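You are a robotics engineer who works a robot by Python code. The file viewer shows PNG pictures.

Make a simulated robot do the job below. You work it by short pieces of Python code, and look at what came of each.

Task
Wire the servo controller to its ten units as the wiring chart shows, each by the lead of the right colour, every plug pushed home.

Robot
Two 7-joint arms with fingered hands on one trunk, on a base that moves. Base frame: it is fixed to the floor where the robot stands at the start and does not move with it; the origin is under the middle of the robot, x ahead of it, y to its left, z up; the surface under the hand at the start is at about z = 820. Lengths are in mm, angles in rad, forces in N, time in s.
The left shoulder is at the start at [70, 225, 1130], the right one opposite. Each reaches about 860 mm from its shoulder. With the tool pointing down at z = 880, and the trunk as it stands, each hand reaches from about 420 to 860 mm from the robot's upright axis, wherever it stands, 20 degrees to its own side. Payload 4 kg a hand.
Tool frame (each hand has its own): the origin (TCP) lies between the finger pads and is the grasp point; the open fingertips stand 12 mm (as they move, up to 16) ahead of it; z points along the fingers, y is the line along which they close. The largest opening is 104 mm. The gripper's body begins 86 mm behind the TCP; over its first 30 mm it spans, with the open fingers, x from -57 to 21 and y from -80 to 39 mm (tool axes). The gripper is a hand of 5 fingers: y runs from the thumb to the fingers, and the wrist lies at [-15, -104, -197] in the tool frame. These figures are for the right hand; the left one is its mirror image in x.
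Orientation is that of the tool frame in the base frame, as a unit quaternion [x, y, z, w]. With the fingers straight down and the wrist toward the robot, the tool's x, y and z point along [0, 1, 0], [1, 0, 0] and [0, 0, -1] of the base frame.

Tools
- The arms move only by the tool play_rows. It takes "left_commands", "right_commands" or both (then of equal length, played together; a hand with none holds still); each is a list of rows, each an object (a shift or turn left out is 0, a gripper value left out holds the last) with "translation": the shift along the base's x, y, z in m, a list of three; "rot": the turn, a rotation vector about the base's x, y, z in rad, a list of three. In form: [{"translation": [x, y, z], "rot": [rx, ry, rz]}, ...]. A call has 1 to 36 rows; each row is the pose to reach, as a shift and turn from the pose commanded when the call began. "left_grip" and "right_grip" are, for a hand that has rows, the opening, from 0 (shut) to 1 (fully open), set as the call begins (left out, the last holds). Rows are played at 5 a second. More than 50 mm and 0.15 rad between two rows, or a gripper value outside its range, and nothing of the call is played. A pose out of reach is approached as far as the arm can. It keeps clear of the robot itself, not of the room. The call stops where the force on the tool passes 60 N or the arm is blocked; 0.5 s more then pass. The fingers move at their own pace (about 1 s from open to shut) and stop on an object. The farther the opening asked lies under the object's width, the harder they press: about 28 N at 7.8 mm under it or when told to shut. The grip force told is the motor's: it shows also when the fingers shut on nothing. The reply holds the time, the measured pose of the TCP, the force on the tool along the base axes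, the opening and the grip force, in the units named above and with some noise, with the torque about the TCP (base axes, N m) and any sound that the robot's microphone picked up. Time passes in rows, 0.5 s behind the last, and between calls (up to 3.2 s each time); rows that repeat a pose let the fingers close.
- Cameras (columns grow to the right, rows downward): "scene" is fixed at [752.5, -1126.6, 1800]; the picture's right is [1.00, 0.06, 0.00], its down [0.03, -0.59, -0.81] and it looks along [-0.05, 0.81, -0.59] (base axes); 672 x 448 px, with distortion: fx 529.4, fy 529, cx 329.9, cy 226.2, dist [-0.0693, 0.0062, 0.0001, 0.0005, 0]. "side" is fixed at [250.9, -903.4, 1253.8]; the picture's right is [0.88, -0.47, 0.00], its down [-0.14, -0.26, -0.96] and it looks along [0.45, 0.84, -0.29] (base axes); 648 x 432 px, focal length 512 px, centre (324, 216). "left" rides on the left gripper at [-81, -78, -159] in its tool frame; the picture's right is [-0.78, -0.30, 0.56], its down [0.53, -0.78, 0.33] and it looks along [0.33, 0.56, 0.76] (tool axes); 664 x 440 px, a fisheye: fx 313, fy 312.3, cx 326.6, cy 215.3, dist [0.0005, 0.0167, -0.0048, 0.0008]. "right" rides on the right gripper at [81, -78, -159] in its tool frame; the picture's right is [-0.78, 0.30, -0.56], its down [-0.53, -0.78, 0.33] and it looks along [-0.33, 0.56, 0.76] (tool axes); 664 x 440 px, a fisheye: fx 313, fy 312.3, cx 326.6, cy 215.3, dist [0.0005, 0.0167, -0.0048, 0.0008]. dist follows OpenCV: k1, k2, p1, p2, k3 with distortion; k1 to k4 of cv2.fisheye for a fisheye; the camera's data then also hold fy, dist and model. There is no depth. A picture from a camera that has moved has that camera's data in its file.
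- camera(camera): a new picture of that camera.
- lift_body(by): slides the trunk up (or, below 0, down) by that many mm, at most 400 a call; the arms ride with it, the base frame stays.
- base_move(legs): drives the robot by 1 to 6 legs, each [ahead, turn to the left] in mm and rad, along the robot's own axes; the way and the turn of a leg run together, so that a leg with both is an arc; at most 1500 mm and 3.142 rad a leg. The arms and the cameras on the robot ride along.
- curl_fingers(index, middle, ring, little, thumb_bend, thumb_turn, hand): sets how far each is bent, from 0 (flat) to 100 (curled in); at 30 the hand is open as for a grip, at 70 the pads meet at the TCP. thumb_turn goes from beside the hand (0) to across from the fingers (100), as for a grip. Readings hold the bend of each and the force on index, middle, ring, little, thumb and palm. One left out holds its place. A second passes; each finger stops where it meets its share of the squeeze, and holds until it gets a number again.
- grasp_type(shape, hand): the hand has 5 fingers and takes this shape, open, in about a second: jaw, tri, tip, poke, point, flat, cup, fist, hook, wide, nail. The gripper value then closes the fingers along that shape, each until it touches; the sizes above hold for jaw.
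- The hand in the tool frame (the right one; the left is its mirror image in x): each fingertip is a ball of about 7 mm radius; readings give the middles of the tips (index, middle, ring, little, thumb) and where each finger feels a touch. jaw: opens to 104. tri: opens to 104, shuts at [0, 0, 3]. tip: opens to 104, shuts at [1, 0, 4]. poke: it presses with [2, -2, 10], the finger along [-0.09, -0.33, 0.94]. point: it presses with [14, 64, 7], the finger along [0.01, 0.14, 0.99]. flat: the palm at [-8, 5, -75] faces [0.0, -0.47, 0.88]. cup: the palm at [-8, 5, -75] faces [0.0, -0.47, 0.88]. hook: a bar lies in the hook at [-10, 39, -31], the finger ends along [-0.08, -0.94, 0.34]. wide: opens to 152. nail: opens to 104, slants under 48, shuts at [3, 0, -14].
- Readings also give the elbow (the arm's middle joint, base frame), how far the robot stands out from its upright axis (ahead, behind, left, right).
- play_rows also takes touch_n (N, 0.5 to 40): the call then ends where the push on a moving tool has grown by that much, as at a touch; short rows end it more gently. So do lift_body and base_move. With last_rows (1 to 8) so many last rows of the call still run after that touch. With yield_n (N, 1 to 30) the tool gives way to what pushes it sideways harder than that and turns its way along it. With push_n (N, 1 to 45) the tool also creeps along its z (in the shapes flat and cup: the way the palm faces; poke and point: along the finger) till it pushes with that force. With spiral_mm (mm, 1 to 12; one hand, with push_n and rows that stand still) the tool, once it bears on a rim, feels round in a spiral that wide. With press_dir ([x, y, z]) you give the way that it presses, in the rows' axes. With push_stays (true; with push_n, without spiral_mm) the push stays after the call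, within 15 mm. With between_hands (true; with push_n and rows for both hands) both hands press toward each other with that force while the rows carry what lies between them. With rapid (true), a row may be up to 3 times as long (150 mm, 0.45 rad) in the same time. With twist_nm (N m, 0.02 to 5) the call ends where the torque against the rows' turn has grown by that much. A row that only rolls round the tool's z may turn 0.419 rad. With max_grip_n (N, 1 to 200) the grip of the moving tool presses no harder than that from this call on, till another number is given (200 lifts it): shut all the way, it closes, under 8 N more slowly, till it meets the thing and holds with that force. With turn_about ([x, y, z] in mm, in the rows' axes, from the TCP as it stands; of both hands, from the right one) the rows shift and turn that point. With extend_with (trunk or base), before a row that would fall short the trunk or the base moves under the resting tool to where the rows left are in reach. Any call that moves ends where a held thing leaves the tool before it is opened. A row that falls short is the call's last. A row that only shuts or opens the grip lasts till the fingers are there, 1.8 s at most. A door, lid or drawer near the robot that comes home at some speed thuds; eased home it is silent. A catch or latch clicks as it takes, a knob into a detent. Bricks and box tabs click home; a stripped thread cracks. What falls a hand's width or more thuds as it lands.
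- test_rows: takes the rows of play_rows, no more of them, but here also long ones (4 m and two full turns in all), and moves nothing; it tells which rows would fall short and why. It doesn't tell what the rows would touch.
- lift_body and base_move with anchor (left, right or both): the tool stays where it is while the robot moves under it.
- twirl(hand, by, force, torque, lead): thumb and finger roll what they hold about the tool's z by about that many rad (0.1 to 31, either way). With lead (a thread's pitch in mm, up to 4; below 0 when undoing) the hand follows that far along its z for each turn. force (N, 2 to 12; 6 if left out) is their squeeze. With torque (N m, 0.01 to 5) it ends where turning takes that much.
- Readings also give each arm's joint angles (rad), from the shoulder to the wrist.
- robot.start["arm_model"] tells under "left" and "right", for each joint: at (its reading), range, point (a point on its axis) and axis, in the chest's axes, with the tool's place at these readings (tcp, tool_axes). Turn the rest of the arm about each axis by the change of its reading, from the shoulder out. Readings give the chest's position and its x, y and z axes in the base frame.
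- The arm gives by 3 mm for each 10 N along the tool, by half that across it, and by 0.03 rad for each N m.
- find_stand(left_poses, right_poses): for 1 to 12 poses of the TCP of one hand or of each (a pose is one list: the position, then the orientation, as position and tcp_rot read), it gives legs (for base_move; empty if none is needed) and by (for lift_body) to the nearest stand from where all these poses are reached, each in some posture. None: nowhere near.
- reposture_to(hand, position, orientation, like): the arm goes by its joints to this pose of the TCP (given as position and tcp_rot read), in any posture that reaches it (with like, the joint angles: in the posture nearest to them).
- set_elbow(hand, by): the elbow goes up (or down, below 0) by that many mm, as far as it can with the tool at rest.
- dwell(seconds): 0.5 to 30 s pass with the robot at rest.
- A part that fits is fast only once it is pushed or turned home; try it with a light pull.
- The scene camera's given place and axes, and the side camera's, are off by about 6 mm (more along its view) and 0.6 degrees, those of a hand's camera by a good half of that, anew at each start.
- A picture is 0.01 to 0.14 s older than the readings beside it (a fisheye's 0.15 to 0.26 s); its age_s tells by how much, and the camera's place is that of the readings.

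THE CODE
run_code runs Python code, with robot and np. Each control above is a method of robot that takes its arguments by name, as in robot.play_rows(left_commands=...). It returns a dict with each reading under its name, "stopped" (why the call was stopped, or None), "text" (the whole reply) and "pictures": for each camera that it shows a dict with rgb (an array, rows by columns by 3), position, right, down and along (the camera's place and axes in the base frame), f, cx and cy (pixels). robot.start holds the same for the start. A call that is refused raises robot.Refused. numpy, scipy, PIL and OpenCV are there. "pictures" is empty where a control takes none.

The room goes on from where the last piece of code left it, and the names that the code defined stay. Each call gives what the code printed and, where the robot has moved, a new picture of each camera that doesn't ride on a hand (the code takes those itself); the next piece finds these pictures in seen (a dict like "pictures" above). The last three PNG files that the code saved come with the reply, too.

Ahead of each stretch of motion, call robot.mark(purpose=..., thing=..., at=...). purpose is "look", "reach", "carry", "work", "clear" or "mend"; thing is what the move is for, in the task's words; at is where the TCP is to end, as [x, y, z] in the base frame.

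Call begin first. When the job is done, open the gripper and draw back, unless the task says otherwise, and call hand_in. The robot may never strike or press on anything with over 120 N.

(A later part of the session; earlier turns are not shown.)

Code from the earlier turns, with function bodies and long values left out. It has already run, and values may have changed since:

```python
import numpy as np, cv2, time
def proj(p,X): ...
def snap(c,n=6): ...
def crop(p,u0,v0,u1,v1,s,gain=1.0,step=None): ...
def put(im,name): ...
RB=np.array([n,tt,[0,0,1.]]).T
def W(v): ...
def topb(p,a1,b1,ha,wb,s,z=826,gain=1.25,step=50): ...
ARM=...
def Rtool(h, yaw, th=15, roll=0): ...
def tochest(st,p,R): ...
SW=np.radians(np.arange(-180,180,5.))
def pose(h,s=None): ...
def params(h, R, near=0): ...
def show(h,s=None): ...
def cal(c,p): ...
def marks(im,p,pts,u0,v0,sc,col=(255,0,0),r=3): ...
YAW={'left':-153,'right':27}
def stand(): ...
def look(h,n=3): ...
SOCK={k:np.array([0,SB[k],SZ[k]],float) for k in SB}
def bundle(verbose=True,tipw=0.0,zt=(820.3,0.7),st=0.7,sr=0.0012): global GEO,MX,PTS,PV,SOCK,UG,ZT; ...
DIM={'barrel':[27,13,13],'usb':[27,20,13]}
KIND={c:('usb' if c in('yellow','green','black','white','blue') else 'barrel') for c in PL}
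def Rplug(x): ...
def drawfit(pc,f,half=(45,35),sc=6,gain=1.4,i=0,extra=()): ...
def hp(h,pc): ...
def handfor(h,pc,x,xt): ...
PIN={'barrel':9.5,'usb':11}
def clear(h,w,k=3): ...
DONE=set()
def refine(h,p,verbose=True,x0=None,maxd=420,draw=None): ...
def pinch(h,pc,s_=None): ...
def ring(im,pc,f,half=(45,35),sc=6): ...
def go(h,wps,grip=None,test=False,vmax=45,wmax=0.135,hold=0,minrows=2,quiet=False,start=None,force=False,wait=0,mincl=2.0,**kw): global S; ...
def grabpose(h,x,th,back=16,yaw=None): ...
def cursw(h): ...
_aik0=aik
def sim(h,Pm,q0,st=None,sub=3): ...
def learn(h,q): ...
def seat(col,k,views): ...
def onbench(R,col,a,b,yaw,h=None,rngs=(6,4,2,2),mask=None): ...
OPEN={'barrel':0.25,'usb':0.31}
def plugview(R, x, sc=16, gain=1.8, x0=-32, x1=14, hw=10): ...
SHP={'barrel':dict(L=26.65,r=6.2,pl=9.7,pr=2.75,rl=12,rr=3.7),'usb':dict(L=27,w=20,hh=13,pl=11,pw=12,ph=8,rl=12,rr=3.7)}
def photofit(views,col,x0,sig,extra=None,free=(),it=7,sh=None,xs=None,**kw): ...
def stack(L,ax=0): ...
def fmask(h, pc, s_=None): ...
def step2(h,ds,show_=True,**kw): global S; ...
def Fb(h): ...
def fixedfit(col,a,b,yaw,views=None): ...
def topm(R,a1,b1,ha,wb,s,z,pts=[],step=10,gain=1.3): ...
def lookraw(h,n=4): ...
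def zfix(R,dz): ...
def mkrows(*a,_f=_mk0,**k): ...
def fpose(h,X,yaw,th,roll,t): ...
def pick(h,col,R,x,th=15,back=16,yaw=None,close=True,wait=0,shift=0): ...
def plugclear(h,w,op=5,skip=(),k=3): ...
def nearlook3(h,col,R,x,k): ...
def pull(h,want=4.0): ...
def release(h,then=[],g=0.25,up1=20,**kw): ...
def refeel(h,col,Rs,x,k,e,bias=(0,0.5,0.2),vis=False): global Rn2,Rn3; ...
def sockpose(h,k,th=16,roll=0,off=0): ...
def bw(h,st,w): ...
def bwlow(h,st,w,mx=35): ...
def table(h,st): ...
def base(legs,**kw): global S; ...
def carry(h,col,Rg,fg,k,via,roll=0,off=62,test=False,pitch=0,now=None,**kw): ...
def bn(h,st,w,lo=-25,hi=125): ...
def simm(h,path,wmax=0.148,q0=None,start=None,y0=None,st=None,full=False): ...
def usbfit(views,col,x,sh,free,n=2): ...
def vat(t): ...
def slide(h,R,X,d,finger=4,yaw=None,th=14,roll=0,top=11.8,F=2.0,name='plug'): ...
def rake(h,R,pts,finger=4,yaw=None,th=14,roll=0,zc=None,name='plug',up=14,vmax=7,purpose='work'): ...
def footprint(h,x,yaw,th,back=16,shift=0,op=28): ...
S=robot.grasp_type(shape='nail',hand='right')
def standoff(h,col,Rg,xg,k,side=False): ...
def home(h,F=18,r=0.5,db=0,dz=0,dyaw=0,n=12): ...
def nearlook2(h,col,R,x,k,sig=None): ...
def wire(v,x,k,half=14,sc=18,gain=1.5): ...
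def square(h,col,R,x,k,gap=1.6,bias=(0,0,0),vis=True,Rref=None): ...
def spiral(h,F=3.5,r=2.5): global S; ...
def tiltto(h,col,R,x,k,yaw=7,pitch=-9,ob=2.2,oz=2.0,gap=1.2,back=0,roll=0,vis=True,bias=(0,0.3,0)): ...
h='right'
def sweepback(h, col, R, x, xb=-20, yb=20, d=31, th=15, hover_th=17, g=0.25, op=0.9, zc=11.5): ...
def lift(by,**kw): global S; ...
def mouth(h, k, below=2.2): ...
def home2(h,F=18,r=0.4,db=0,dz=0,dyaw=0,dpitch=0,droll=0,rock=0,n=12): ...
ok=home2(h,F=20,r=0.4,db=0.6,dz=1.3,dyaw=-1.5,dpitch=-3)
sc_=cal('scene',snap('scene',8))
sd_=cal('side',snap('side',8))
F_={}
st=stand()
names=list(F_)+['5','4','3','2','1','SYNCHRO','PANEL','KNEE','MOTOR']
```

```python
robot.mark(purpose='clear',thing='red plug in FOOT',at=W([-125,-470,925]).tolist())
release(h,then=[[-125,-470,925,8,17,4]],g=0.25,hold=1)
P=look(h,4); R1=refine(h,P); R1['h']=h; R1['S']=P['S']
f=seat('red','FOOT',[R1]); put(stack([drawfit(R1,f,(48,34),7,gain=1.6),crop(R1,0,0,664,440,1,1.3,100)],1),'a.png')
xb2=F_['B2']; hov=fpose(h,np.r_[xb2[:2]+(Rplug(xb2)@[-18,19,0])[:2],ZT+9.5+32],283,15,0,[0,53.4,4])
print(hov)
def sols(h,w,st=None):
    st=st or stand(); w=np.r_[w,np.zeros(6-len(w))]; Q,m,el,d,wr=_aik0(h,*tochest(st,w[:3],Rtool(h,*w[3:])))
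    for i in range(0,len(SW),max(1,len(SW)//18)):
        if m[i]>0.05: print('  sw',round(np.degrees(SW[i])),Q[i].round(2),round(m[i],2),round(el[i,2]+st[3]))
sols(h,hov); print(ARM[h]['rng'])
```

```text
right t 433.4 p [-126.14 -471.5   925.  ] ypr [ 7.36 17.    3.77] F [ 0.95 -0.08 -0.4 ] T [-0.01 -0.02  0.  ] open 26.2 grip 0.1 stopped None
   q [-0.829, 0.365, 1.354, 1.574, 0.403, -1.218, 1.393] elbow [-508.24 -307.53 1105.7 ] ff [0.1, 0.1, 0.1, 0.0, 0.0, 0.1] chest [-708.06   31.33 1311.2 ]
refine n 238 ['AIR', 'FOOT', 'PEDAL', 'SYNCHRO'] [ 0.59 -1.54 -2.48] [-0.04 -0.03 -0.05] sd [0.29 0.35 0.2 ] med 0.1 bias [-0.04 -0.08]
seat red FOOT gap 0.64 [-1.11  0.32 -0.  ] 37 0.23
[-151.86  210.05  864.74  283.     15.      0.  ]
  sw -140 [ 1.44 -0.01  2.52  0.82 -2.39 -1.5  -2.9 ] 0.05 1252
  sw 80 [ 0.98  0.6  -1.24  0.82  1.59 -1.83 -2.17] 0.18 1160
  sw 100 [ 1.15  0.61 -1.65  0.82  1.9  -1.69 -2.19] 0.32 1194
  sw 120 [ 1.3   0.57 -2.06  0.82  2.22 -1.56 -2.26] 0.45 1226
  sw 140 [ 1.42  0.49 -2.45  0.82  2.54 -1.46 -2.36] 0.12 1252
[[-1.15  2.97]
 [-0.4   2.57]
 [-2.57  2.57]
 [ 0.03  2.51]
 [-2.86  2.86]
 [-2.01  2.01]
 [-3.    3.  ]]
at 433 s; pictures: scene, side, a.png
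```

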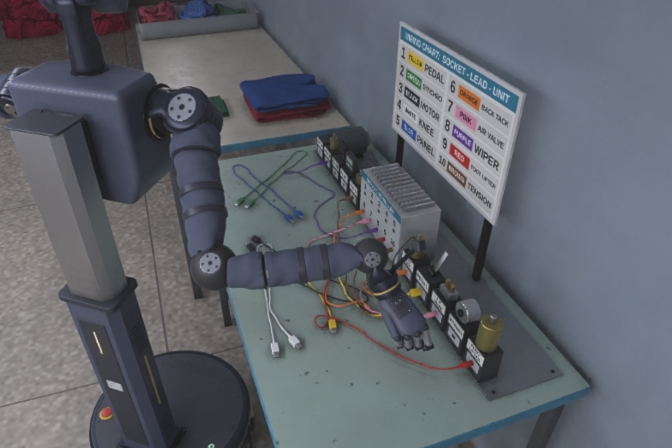

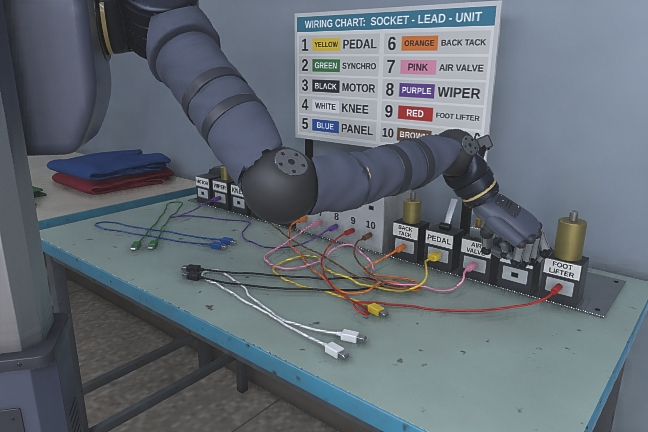

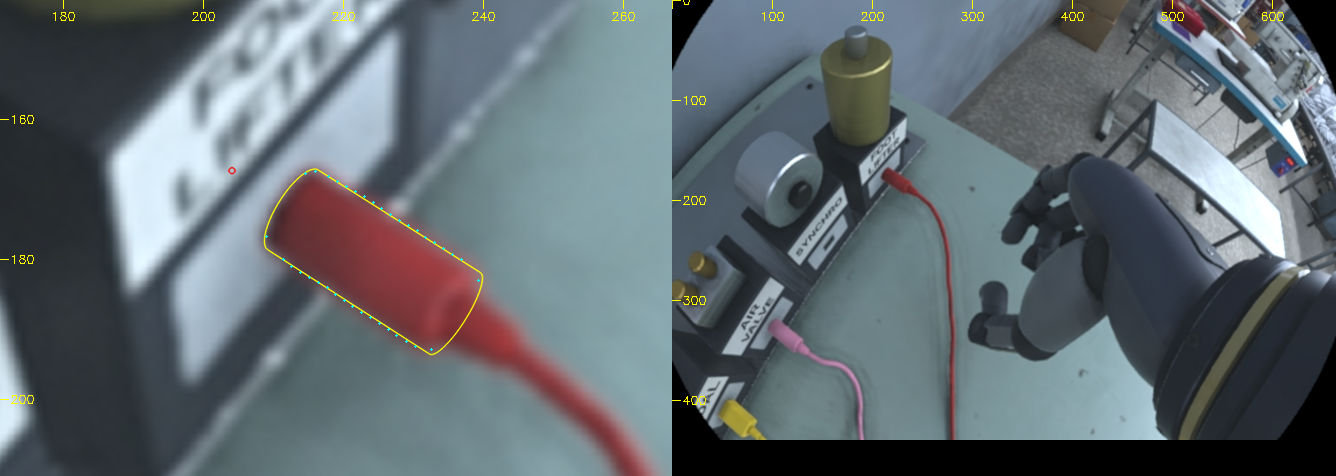

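```python
def trysw(h,path,wmax=0.148,start=None,q0=None,y0=None):
    rows,Pm=mkrows(h,path,YAW[h] if y0 is None else y0,wmax=wmax,start=start); o=sim(h,Pm,S[h+'_joint angles'] if q0 is None else q0); Q=np.array([v[0] for v in o]); A=ARM[h]['rng']
    mg=np.minimum(Q-A[:,0],A[:,1]-Q).min(0); tx=robot.test_rows(**{h+'_commands':rows[:36]})['text'].split('\n')[0] if start is None else ''
    print(len(rows),mg.round(2),'err',round(max(v[1] for v in o)),'end',Q[-1].round(2),'clr',min(clear(h,w,1)[0] for w in Pm),'dq',np.abs(np.diff(Q,axis=0)).max().round(2),tx[:150]); return o,Pm
for via in ([[-210,-250,950,70,18,10],[-240,0,950,150,18,15],[-220,150,930,220,17,12]],
            [[-180,-200,950,60,18,15],[-220,60,950,130,18,15],[-220,190,930,210,17,10]],
            [[-180,-200,950,70,18,20],[-200,30,950,140,20,20],[-200,170,930,215,18,10]],
            [[-220,-300,940,90,18,15],[-260,-80,940,170,18,15],[-230,100,930,235,17,10]]):
    o,Pm=trysw(h,via+[hov+[0,0,0,0,0,0]],wmax=0.165)
```

```text
32 [0.   0.51 1.21 0.27 1.28 0.06 0.82] err 1 end [ 0.86  0.54 -0.88  0.82  1.3  -1.95 -2.19] clr (64.3, 'wrist', 'PANELtop') dq 0.33 every row is in reach
32 [0.18 0.61 1.22 0.19 1.41 0.04 0.81] err 0 end [ 0.85  0.53 -0.85  0.82  1.27 -1.96 -2.19] clr (64.3, 'wrist', 'PANELtop') dq 0.2 every row is in reach
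32 [0.16 0.65 1.21 0.35 1.38 0.04 0.81] err 0 end [ 0.85  0.53 -0.84  0.82  1.26 -1.97 -2.19] clr (64.3, 'wrist', 'PANELtop') dq 0.2 every row is in reach
32 [0.01 0.61 1.2  0.4  1.23 0.03 0.81] err 0 end [ 0.84  0.52 -0.83  0.82  1.25 -1.97 -2.19] clr (64.3, 'wrist', 'PANELtop') dq 0.32 every row is in reach
at 433 s; pictures: scene, side
```

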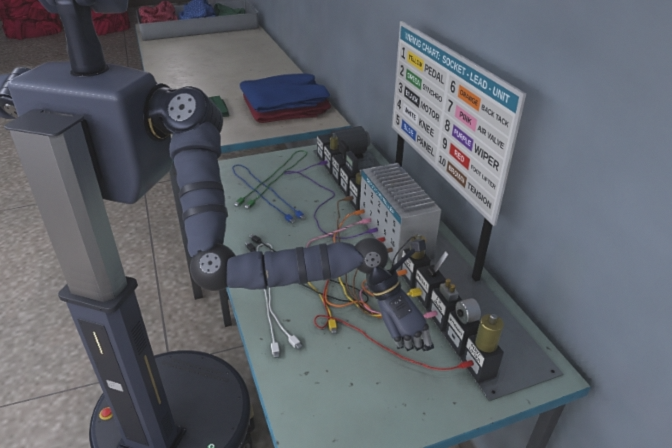

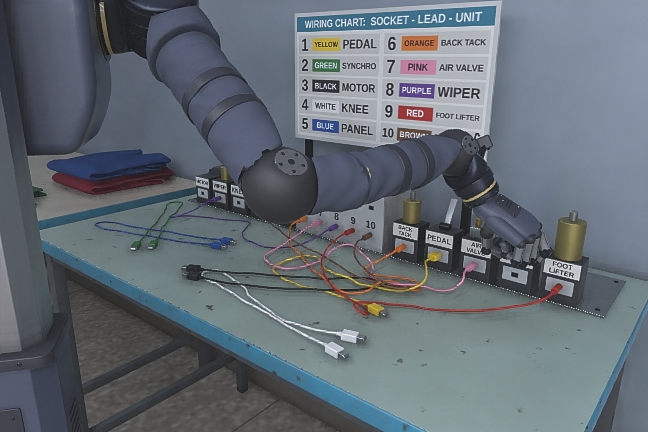

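```python
via=[[-180,-200,950,70,18,20],[-200,30,950,140,20,20],[-200,170,930,215,18,10]]
hov=fpose(h,np.r_[xb2[:2]+(Rplug(xb2)@[-18,19,0])[:2],ZT+9.5+30],281,15,5,[0,53.4,4]); print(hov)
robot.mark(purpose='reach',thing='blue plug',at=W(hov[:3]-[0,0,30]).tolist())
go(h,via+[hov],grip=0.9,wmax=0.149,hold=1)
R=zfix(lookraw(h),-2.3)
fa=onbench(R,'blue',*F_['B1'][[0,1,3]],mask=fmask(h,R),rngs=(10,6,3,2)); fb=onbench(R,'blue',*F_['B2'][[0,1,3]],mask=fmask(h,R),rngs=(10,6,3,2))
put(stack([np.hstack([drawfit(R,fa,(60,40),4,gain=1.5),drawfit(R,fb,(60,40),4,gain=1.5)]),np.hstack([topm(R,-90,290,200,180,2.1,ZT+6),cv2.resize(crop(R,0,0,664,440,1,1.3,100),(634,420))])]),'a.png')
```

```text
[-151.97  208.13  867.38  281.     15.      5.  ]
right t 440.7 p [-153.19  207.72  868.9 ] ypr [-78.58  14.97   4.92] F [-0.49 -0.12 -0.3 ] T [-0.04 -0.01 -0.01] open 95.2 grip 0.2 stopped None
   q [0.829, 0.604, -0.909, 0.979, 1.323, -1.894, -2.063] elbow [-218.51   21.   1133.2 ] ff [0.0, 0.0, 0.0, 0.0, 0.1, 0.1] chest [-708.47   31.4  1313.1 ]
blue [-185.3   183.04  825.57  285.66] 0.29 23
blue [-217.77  177.25  825.57  287.41] 0.21 22
at 441 s; pictures: scene, side, a.png
```

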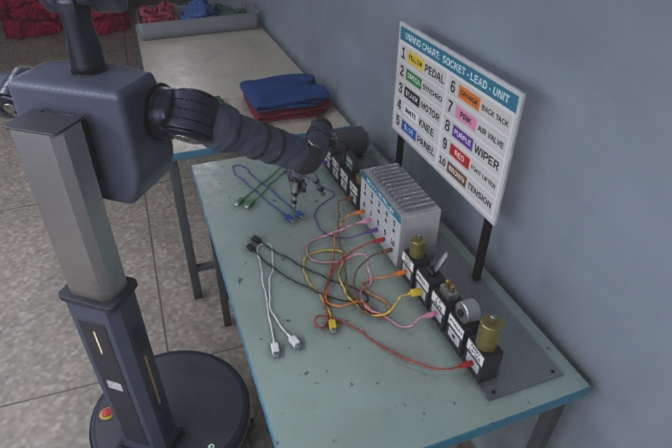

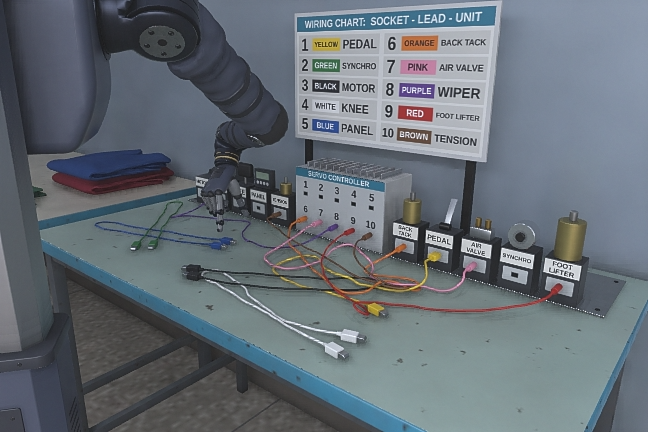

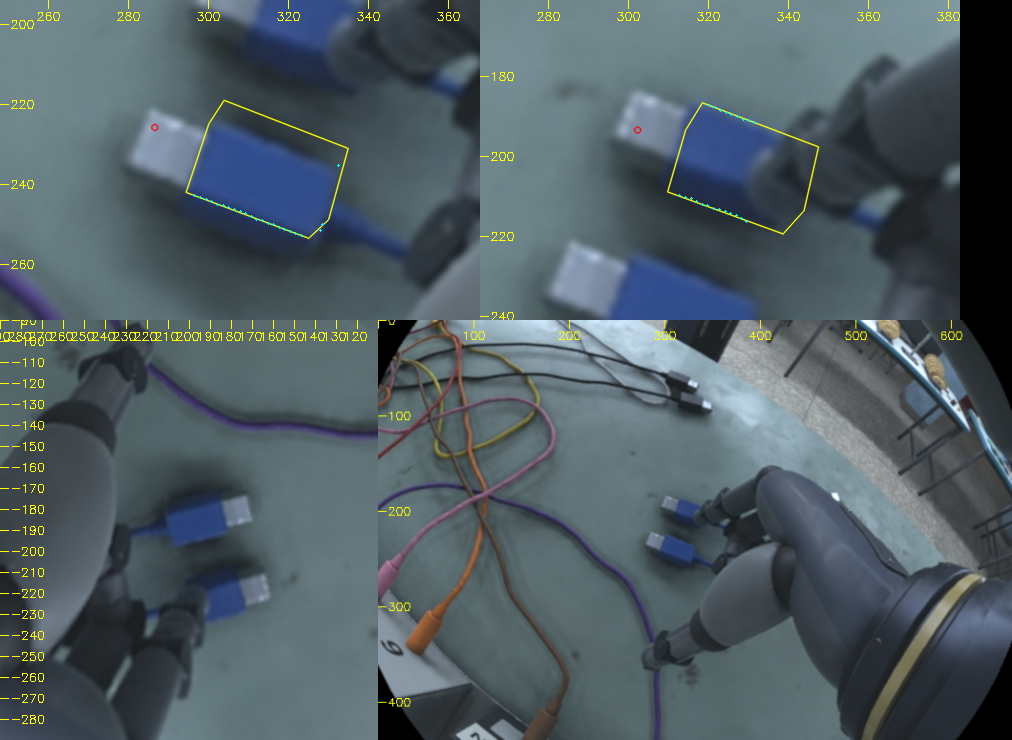

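```python
def usbbench(h,R,col,a,b,yaw,show=True):
    m=fmask(h,R); x=np.array([a,b,ZT+6.2,yaw,0,0.])
    for it in range(2):
        f=photofit([(R,m)],col,x,[6,6,.01,12,.01,.01],xmin=-32,it=7); x=f['x']
    print(col,x[:4],round(f['rms'],2),f['n']); return f
fa=usbbench(h,R,'blue',-180.5,184,286); fb=usbbench(h,R,'blue',-217.8,175,287)
put(stack([np.hstack([drawfit(R,fa,(60,40),4,gain=1.5),drawfit(R,fb,(60,40),4,gain=1.5)]),fa['V'][0].pic(4,1.5),fb['V'][0].pic(4,1.5)]),'a.png')
```

```text
blue [-180.45  183.16  825.57  284.95] 2.56 1565
blue [-217.17  174.53  825.57  285.82] 2.97 1091
at 441 s; pictures: a.png
```

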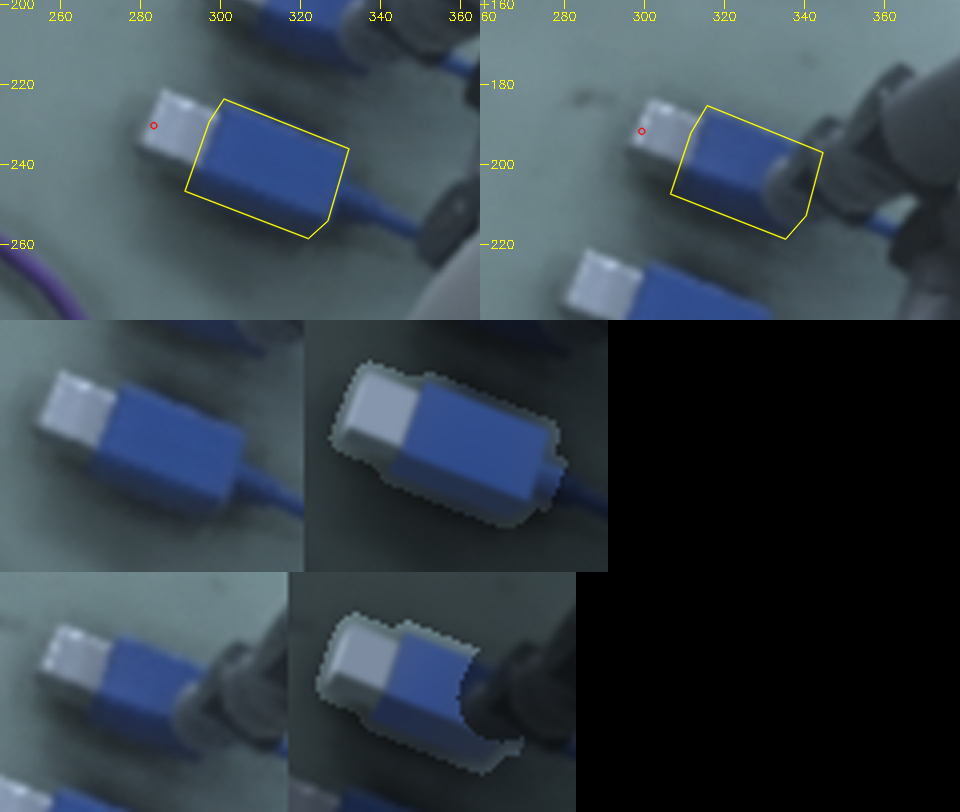

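```python
def sweepback(h,col,R,x,xb=-20,yb=20,d=31,th=15,roll=0,hover_th=17,g=None,op=0.9,zc=8.3,yaw=None):
    # pushes the plug to the right with the back of the upright index
    Rp=Rplug(x); g0=x[:3]+Rp@[xb,yb,0]; g0[2]=ZT+zc; t=[0,op*52+7.2,4.2]; kind=KIND[col]; yaw=x[3] if yaw is None else yaw
    wa=fpose(h,g0,yaw,th,roll,t); dv=Rp@[0,-d,0]
    robot.mark(purpose='work',thing='push the %s plug clear of its neighbour'%col,at=W(wa[:3]+dv).tolist())
    go(h,[wa+[0,0,20,0,0,0],wa+[0,0,12,0,0,0],wa],start=hp(h,R),vmax=9,touch_n=4,quiet=True,grip=op)
    print('tip',S[h+'_fingertips'][0],pose(h)[0],wa)
    if S['stopped']: show(h); print(S.get(h+'_touch')); raise RuntimeError('touched on the way down')
    p,Rt=pose(h); e=params(h,Rt,YAW[h]); go(h,[np.r_[p+dv,e]],vmax=8,quiet=True); show(h)
    xn=np.array(x,float); xn[:3]+=Rp@[0,yb-d-7.3-DIM[kind][1]/2,0]; w=grabpose(h,xn,hover_th,17); p=pose(h)[0]
    robot.mark(purpose='reach',thing=col+' plug',at=W(w[:3]).tolist())
    go(h,[np.r_[p+[0,0,13],e],w+[0,0,30,0,0,0]],grip=g or OPEN[kind],hold=3,vmax=16)
    return hoverfit(h,col,xn)
def hoverfit(h,col,xn):
    R=zfix(lookraw(h),-2.3)
    f=onbench(R,col,*xn[[0,1,3]],mask=fmask(h,R),rngs=(12,8,5,3,2))
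    if KIND[col]=='usb':
        fs_=[usbbench(h,R,col,*y[[0,1,3]]) for y in (f['x'],xn)]; f=min(fs_,key=lambda q:q['rms'])
    put(stack([np.hstack([drawfit(R,f,(60,40),5,gain=1.5),topm(R,xn[0]+70,xn[1]+70,140,140,2.86,ZT+6)[:400]])]+([f['V'][0].pic(4,1.5)] if 'V' in f else [])),'a.png'); return R,f
xB1=fa['x'].copy()
R,f=sweepback(h,'blue',R,fb['x'],xb=-17,yb=18.6,d=30,roll=5,hover_th=18)
```

```text
tip [0.8, 52.1, 4.0] [-152.19  213.16  837.  ] [-152.79  211.57  836.42  285.82   15.      5.  ]
right t 444.1 p [-181.61  205.    838.1 ] ypr [-73.9   14.76   5.14] F [-0.98 -0.78 -0.3 ] T [-0.03  0.01  0.01] open 95.2 grip 0.0 stopped None
   q [0.757, 0.588, -0.934, 1.044, 1.288, -1.843, -2.077] elbow [-228.63   13.02 1116.7 ] ff [0.1, 0.0, 0.1, 0.0, 0.1, 0.1] chest [-708.38   31.36 1313.1 ]
right t 446.5 p [-248.28  181.26  844.5 ] ypr [-74.46  18.13   0.31] F [ 0.41 -0.83 -0.9 ] T [0.01 0.02 0.01] open 30.3 grip 0.1 stopped None
   q [0.73, 0.658, -1.072, 1.267, 1.471, -1.824, -1.861] elbow [-222.73  -10.45 1117.4 ] ff [0.1, 0.0, 0.0, 0.0, 0.1, 0.0] chest [-708.47   31.4  1313.3 ]
blue [-245.26  169.61  825.57  277.17] 0.18 40
blue [-245.13  169.56  825.57  277.01] 3.57 1578
blue [-245.13  169.54  825.57  277.02] 3.56 1579
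at 447 s; pictures: scene, side, a.png
```

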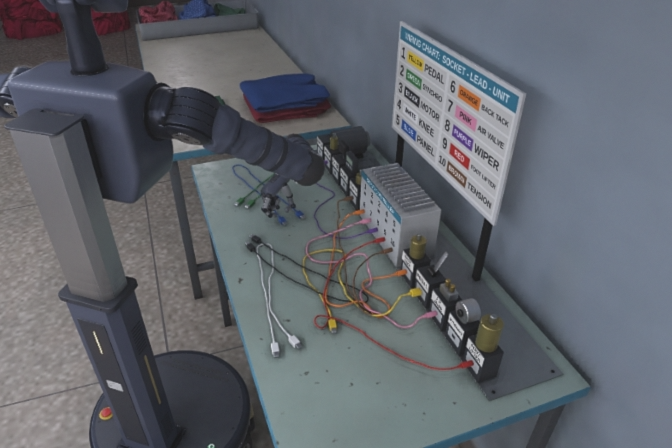

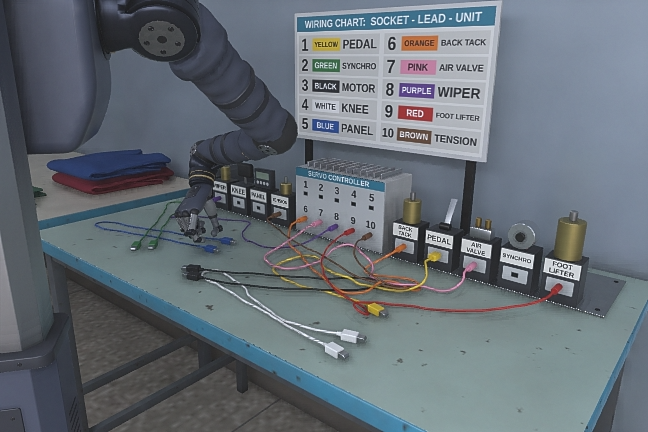

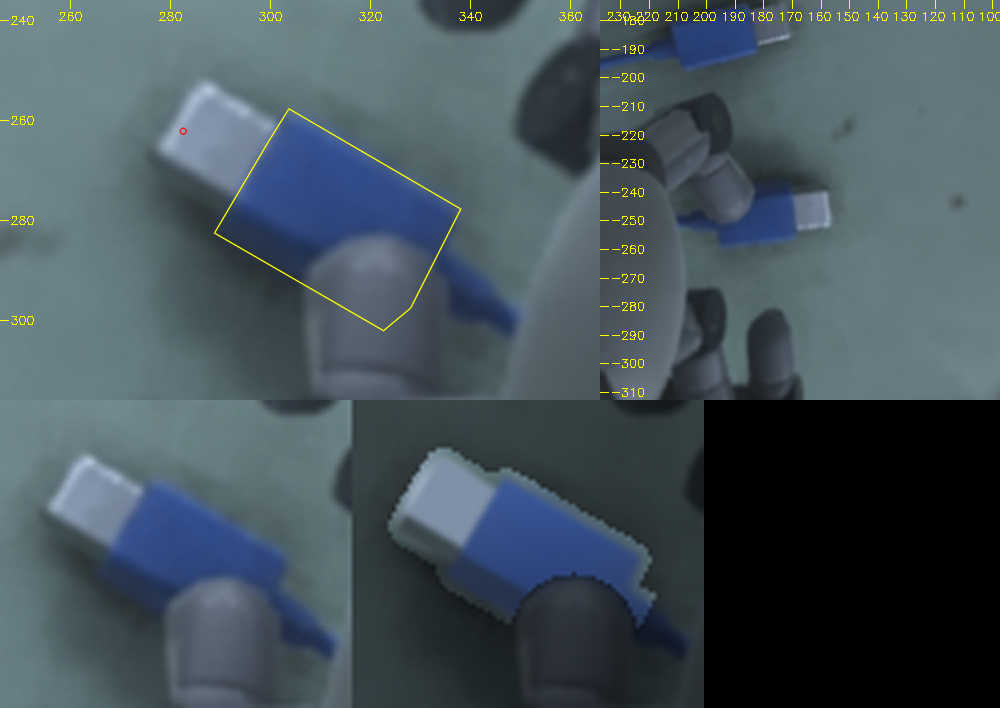

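```python
x=f['x']; print([bn(h,stand(),grabpose(h,x,t,17)) for t in (18,21,24)])
def pickusb(h,col,R,x,**kw):
    Rg,fg=pick(h,col,R,x,**kw)
    fg=photofit([(Rg,fmask(h,Rg))],col,fg['x'],[3,3,.01,10,.01,.01],xmin=-32)
    print('photo',fg['x'],round(fg['rms'],2),'pinch in plug',Rplug(fg['x']).T@(pinch(h,Rg)-fg['x'][:3]))
    put(stack([ring(drawfit(Rg,fg,(50,40),6,gain=1.5),Rg,fg,(50,40),6),fg['V'][0].pic(4,1.5)]),'a.png'); return Rg,fg
Rg,fg=pickusb(h,'blue',R,x,th=22,back=17.5,shift=-1.0)
sk=SOCK['5']
w=handfor(h,Rg,fg['x'],[sk[0]-58,sk[1],sk[2],0,0,0]); print(w,clear(h,w+[57,0,0,0,0,0]),YAW)
w0=np.r_[pose(h)[0]+[0,0,14],params(h,pose(h)[1],YAW[h])]
for via in ([[-250,170,900,235,20,10],[-230,110,950,160,22,20],[-180,20,965,85,22,20],[-125,-70,940,25,22,10]],
            [[-255,175,900,235,20,10],[-230,150,950,160,22,20],[-170,60,960,85,22,20],[-120,-50,940,25,22,12]]):
    o,Pm=trysw(h,[w0]+via+[w],wmax=0.149)
```

```text
[0.64, 0.59, 0.56]
grab [-249.13  184.01  814.1   277.02   22.      0.  ] [(117.4, 'wrist', 'PANELtop'), (126.8, 'wrist', 'PANEL')]
   >> stopped in row 10 (right hand): the force on the tool changed by as much as was asked; the commanded pose now lies on the row's line, as far along as the tool got
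   at [-249.69  183.81  813.5 ] tips [2.1, 21.6, -13.8] [1.4, -23.3, -15.3] [None, None, None, None, [-2.0, -25.4, -7.6]]
right t 452.0 p [-249.59  183.55  814.3 ] ypr [-82.82  21.77  -0.64] F [-1.22 -0.57  3.3 ] T [-0.02  0.04  0.  ] open 10.5 grip 27.9 stopped None
   q [0.714, 0.59, -1.061, 1.087, 1.471, -1.785, -1.826] elbow [-233.24    8.57 1108.1 ] ff [25.5, 0.0, 0.0, 0.1, 25.7, 0.0] chest [-708.77   31.2  1313.3 ]
   tips [2.2, 11.5, -13.2] [2.9, -15.3, -15.1] [[0.1, 6.8, -7.8], None, None, None, [0.6, -9.6, -9.8]]
held [-246.48  168.32  825.57  277.11    0.      0.  ] 0.25 26 dz -1.7 pinch in plug [-18.04   1.46   2.  ]
photo [-246.76  168.13  825.57  276.66    0.      0.  ] 2.97 pinch in plug [-18.2    1.62   2.  ]
[ -78.42 -104.46  916.55    0.53   21.71   -0.44] [(10.8, 'thIP', 'ctrl'), (12.1, 'tipT', 'ctrl'), (16.3, 'idxPIP', 'ctrl')] {'left': np.float64(81.36347999443228), 'right': np.float64(277.31385534893775)}
36 [1.25 0.64 0.44 0.18 1.24 0.2  0.  ] err 98 end [ 1.36  1.56 -2.13  1.96  0.84 -1.53  3.  ] clr (67.8, 'thIP', 'ctrl') dq 0.31 every row is in reach
36 [1.26 0.73 0.8  0.21 1.27 0.2  0.  ] err 96 end [ 1.    1.56 -1.76  1.96  0.84 -1.54  3.  ] clr (67.8, 'thIP', 'ctrl') dq 0.27 every row is in reach
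at 452 s; pictures: scene, side, a.png
```

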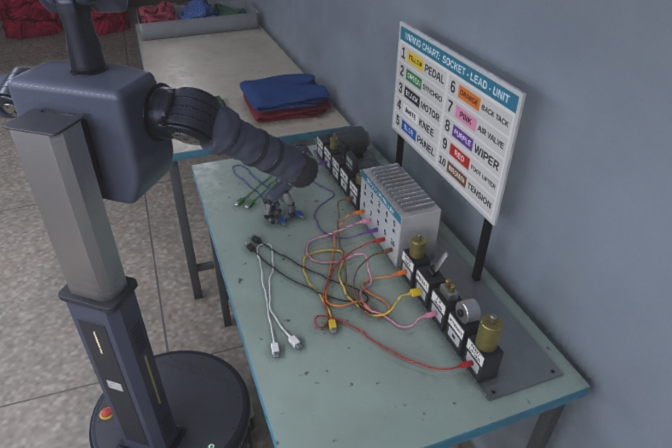

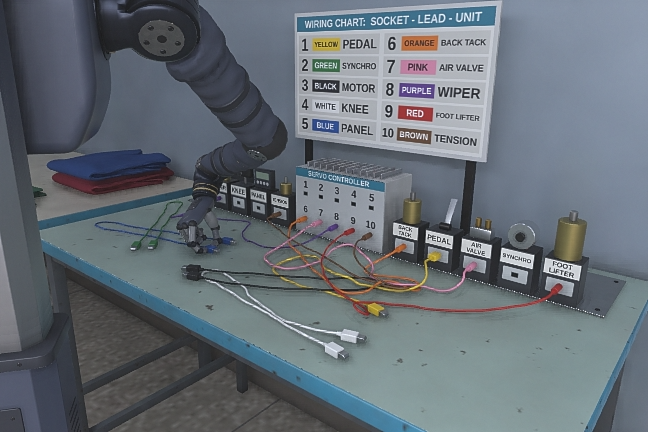

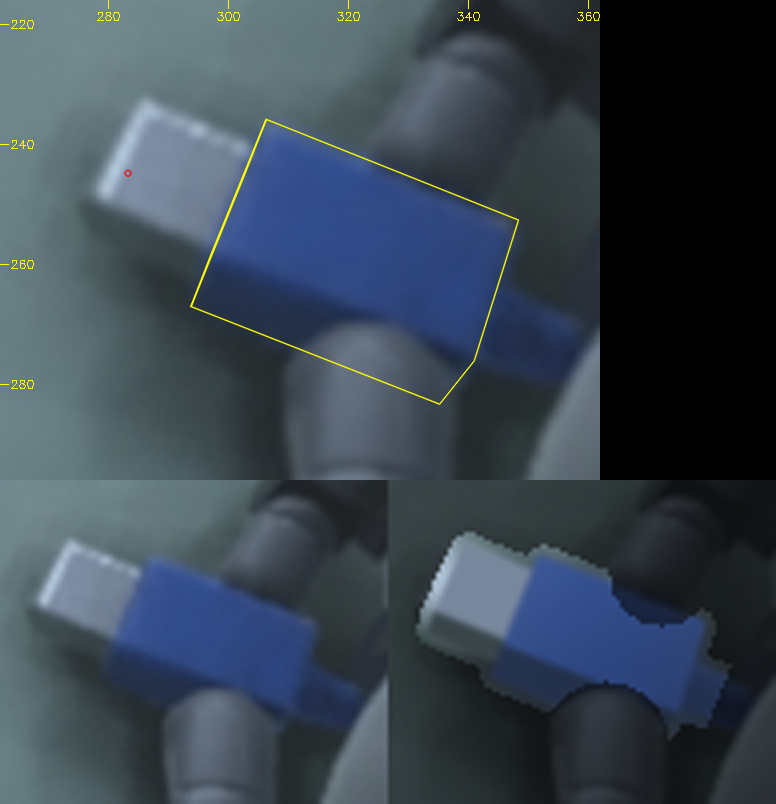

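```python
via=[[-255,178,905,238,21,10],[-230,160,955,160,22,20],[-170,65,965,85,22,20],[-120,-50,942,25,22,12]]
st=hp(h,Rg); wps=[np.r_[st[0]+[0,0,12],params(h,st[1],YAW[h])]]+via+[w]
rows,Pm=mkrows(h,wps,YAW[h],start=st,wmax=0.1495); print(len(rows))
robot.mark(purpose='carry',thing='blue plug to socket 5',at=W(w[:3]+[58,0,0]).tolist())
go(h,wps,start=st,wmax=0.1495); print(cursw(h)[0])
```

```text
36
right t 460.0 p [ -78.21 -104.57  917.  ] ypr [ 0.19 22.14 -0.54] F [-0.04  1.43  0.2 ] T [-0.01  0.01 -0.01] open 10.3 grip 28.5 stopped None
   q [-0.384, 0.668, 0.337, 1.953, 0.014, -1.965, 2.423] elbow [-367.77 -236.56 1071.  ] ff [25.0, 0.0, 0.0, 0.0, 25.0, 0.0] chest [-707.72   30.86 1312.8 ]
55
at 460 s; pictures: scene, side
```

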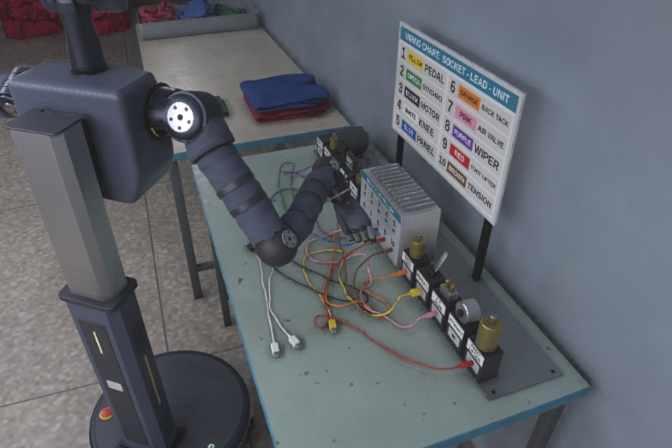

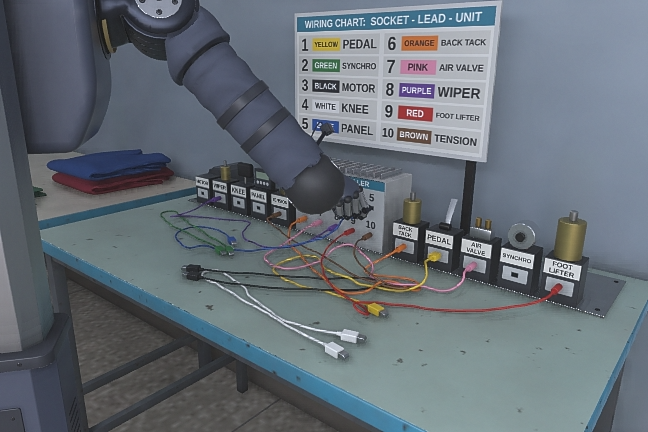

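```python
Rs,fs=standoff(h,'blue',Rg,fg['x'],'5')
im,ang=plugview(Rs,fs['x'],hw=13); put(im,'a.png'); print(ang)
```

```text
refine n 137 ['3', '4', '5', 'BACK', 'PEDAL', 'ctrl'] [ 2.31  0.24 -2.79] [-0.08  0.02 -0.15] sd [0.22 0.28 0.29] med 0.21 bias [ 0.22 -0.06]
rigid [ -60.37 -103.32  928.05   -0.44    0.45   -0.14] 
edge  [ -60.41 -102.77  927.58    0.67    2.76   -4.2 ] 
photo [ -60.28 -103.13  926.82   -1.5    -1.13    0.23] sd [0.06 0.1  0.2  0.29 0.51 0.45] 2.47 2175 pinch in plug [-18.64   0.97   2.03] was [-18.2    1.62   2.  ] sock [  -5.1  -104.1   928.63]
   tips [2.2, 11.5, -13.2] [1.9, -15.0, -14.0] [[-1.1, 7.9, -7.5], None, None, None, [-0.1, -10.0, -9.7]]
-2.2549570757464297
at 461 s; pictures: b.png, a.png
```

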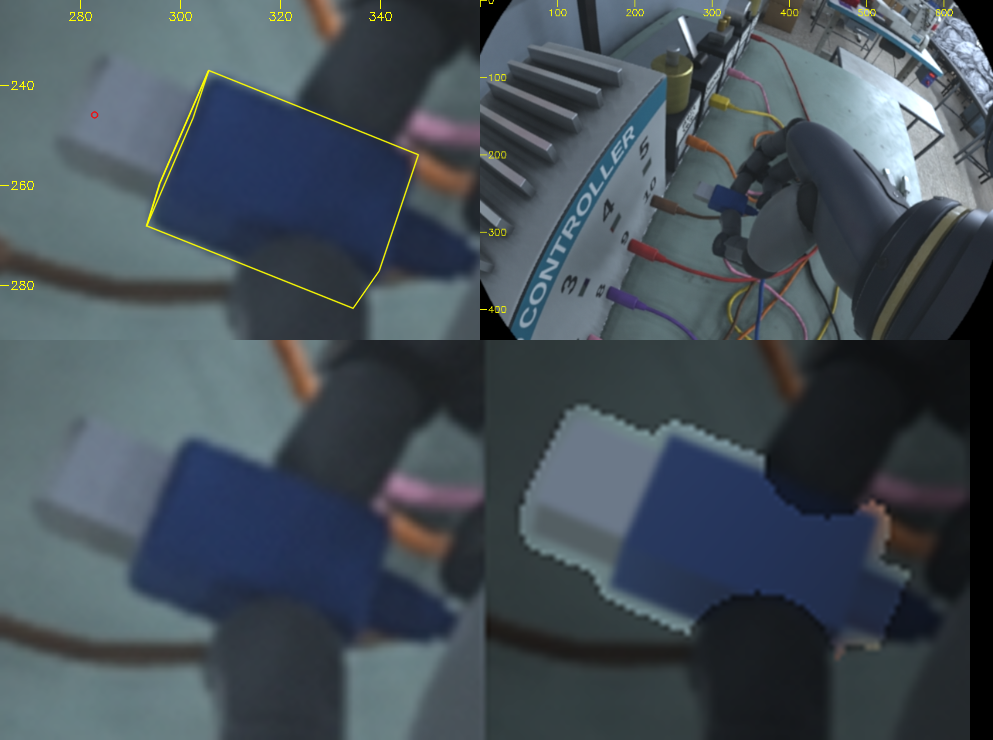

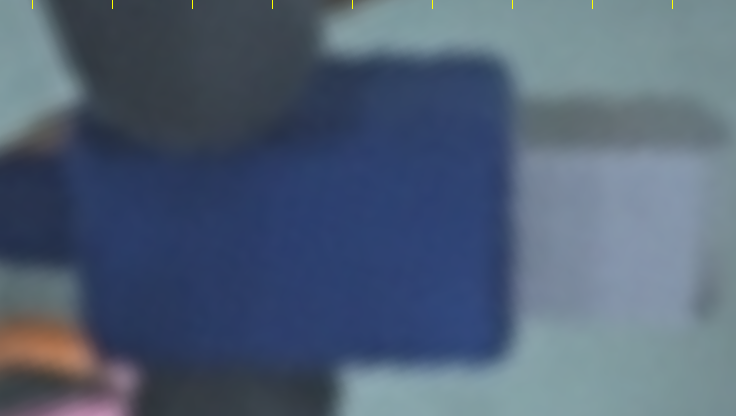

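```python
for Rv,xv,sg in ((R,x,[5,5,.01,8,.01,.01]),(Rg,fg['x'],[5,5,.01,8,.01,.01]),(Rs,fs['x'],[3,3,.01,8,3,3])):
    ff=photofit([(Rv,fmask(h,Rv))],'blue',xv,sg,free=['pl','pw','ph','L','w'],it=8,xmin=-32,ss=4)
    print(ff['x'],{k:round(float(v),1) for k,v in ff['sh'].items()},ff['sd'][6:],round(ff['rms'],2))
put(stack([plugview(R,x,hw=12,x1=17)[0],plugview(Rg,fg['x'],hw=12,x1=17)[0]]),'a.png')
put(ff['V'][0].pic(6,1.6),'b.png')
```

```text
[-244.97  169.43  825.57  277.03    0.      0.  ] {'L': 26.7, 'w': 14.7, 'hh': 12.4, 'pl': 10.0, 'pw': 12.4, 'ph': 9.9, 'rl': 11.0, 'rr': 3.5} [0.16 0.12 0.42 0.3  0.17] 3.35
[-246.72  167.75  825.57  276.25    0.      0.  ] {'L': 26.6, 'w': 14.8, 'hh': 12.4, 'pl': 10.1, 'pw': 12.2, 'ph': 8.6, 'rl': 11.0, 'rr': 3.5} [0.1  0.1  0.28 0.1  0.12] 2.81
[ -60.35 -103.13  926.82   -1.91   -1.97    4.33] {'L': 26.5, 'w': 15.2, 'hh': 12.4, 'pl': 11.8, 'pw': 12.2, 'ph': 6.5, 'rl': 11.0, 'rr': 3.5} [0.16 0.17 0.25 0.1  0.08] 2.42
at 461 s; pictures: a.png, b.png
```

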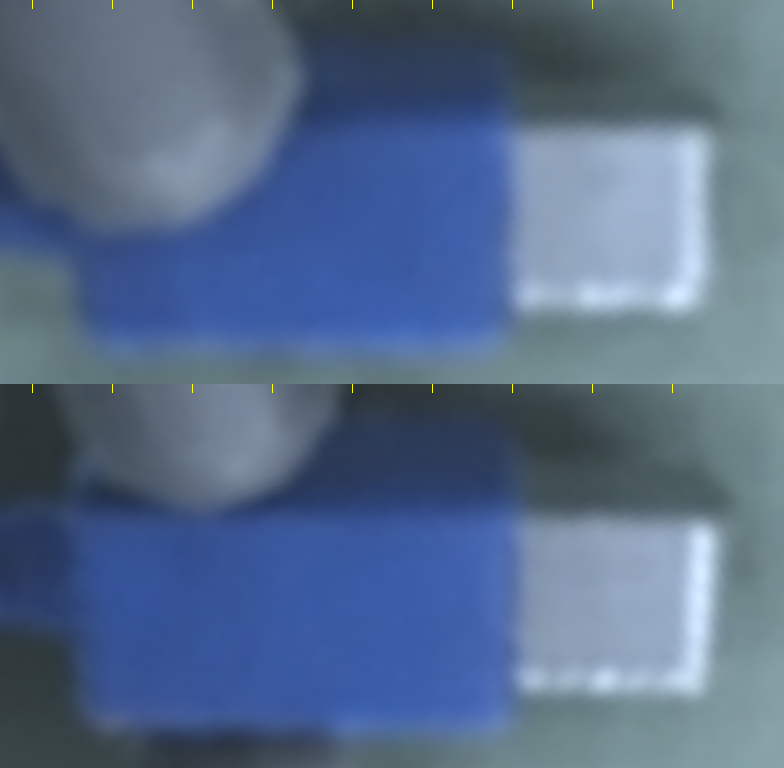

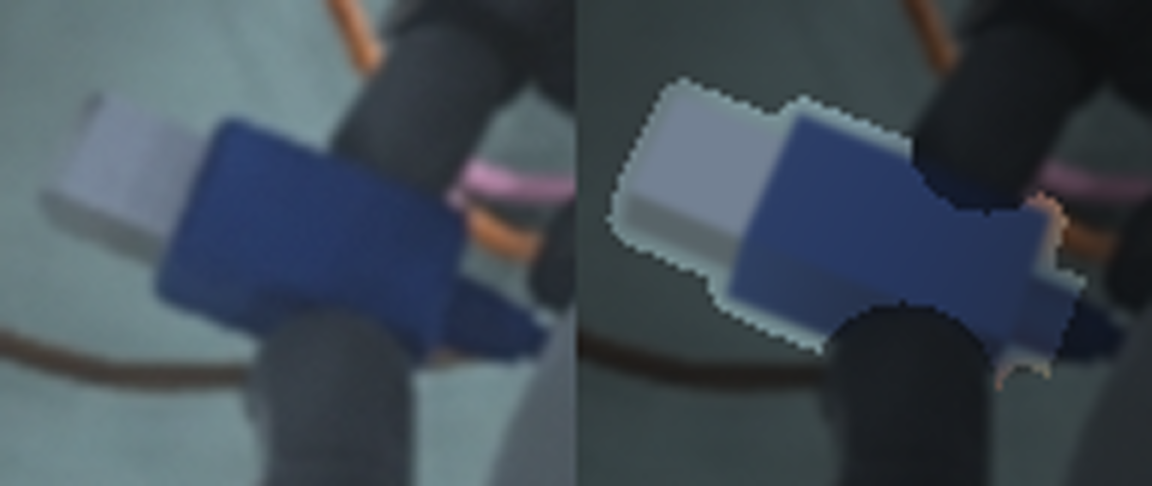

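```python
PIN['usb']=12.0; SHP['usb'].update(pl=11.6,L=26.5,w=15.2)
Rs,fs=standoff(h,'blue',Rg,fg['x'],'5')
def approachusb(h,col,Rs,x,k,yaw=-1,pitch=0,roll=0,gap=2.5,bias=(0,-0.3,0.3),vis=True):
    sk=SOCK[k]; xt=np.array([0,0,0,yaw,pitch,roll],float); xt[:3]=sk+np.array(bias)-[gap,0,0]-Rplug(xt)@[PIN['usb'],0,0]
    w=handfor(h,Rs,x,xt); wh=w+[PIN['usb']+gap,0,0,0,0,0]; print('to',w,'home clearance',clear(h,wh,2),plugclear(h,wh,10,k=2))
    learn(h,Rs); go(h,[w],start=hp(h,Rs),vmax=13,wmax=0.06,hold=3)
    return (nearlook2 if vis else nearlook3)(h,col,Rs,x,k)
Rn,fn,en=approachusb(h,'blue',Rs,fs['x'],'5',yaw=-1,pitch=0,gap=3.5)
c=proj(Rn,W(SOCK['5'])); u0,v0=int(c[0])-40,int(c[1])-40
im=crop(Rn,u0,v0,u0+90,v0+80,8,1.8); rect=np.array([[0,6.65,4.75],[0,-6.65,4.75],[0,-6.65,-4.75],[0,6.65,-4.75]])+SOCK['5']
put(marks(im,Rn,[W(r) for r in rect],u0,v0,8),'a.png')
```

```text
refine n 137 ['3', '4', '5', 'BACK', 'PEDAL', 'ctrl'] [ 2.31  0.24 -2.79] [-0.08  0.02 -0.15] sd [0.22 0.28 0.29] med 0.22 bias [ 0.22 -0.06]
rigid [ -60.37 -103.32  928.05   -0.44    0.45   -0.14] 
edge  [ -60.4  -102.76  927.56    1.02    2.82   -4.52] 
photo [ -60.01 -102.82  927.54   -0.49    1.21    0.54] sd [0.05 0.08 0.16 0.18 0.32 0.45] 2.4 2224 pinch in plug [-18.8    0.99   2.07] was [-18.2    1.62   2.  ] sock [  -5.1  -104.1   928.63]
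   tips [2.2, 11.5, -13.2] [1.9, -15.0, -14.0] [[-1.1, 7.9, -7.5], None, None, None, [-0.1, -10.0, -9.7]]
to [ -36.45 -104.91  917.6    -0.42   20.94   -1.11] home clearance [(9.4, 'thIP', 'ctrl'), (11.1, 'tipT', 'ctrl')] [(54.8, 'tIP', '9'), (55.6, 'iT', '10')]
{'BACKl': -0.3}
right t 462.4 p [ -37.58 -105.08  919.  ] ypr [-0.26 21.12 -0.73] F [-0.91  0.17 -0.3 ] T [ 0.01  0.01 -0.02] open 10.3 grip 27.9 stopped None
   q [-0.288, 0.731, 0.325, 1.813, 0.059, -1.936, 2.379] elbow [-332.07 -224.11 1078.5 ] ff [24.9, 0.1, 0.1, 0.0, 25.0, 0.0] chest [-707.98   30.76 1312.  ]
near [ 2.64 -0.81 -1.1 ] [-0.02 -0.09 -0.09] sd [0.21 0.13 0.13] {'BACKf': -0.17, 'c0l': 0.32, 'c1l': 0.2, 'c1r': -0.15, 'c2l': 0.12, 'c2r': -0.14, 'c3l': 0.05, 'c3r': -0.07, 'c4l': 0.08, 'c4r': -0.08, 'c5l': 0.05, 'c5r': -0.18, 'c6l': 0.06, 'c6r': -0.03, 'ctf': 0.09} table 5 0.95
rigid [ -20.64 -104.19  929.37   -1.03    0.17    0.43] [-3.54 -0.31  0.78] 
fit   [ -20.86 -104.08  929.43   -0.51    0.36    3.3 ] 2.67 2242 tip-socket [-3.76 -0.08  0.87]
at 462 s; pictures: scene, side, b.png, a.png
```

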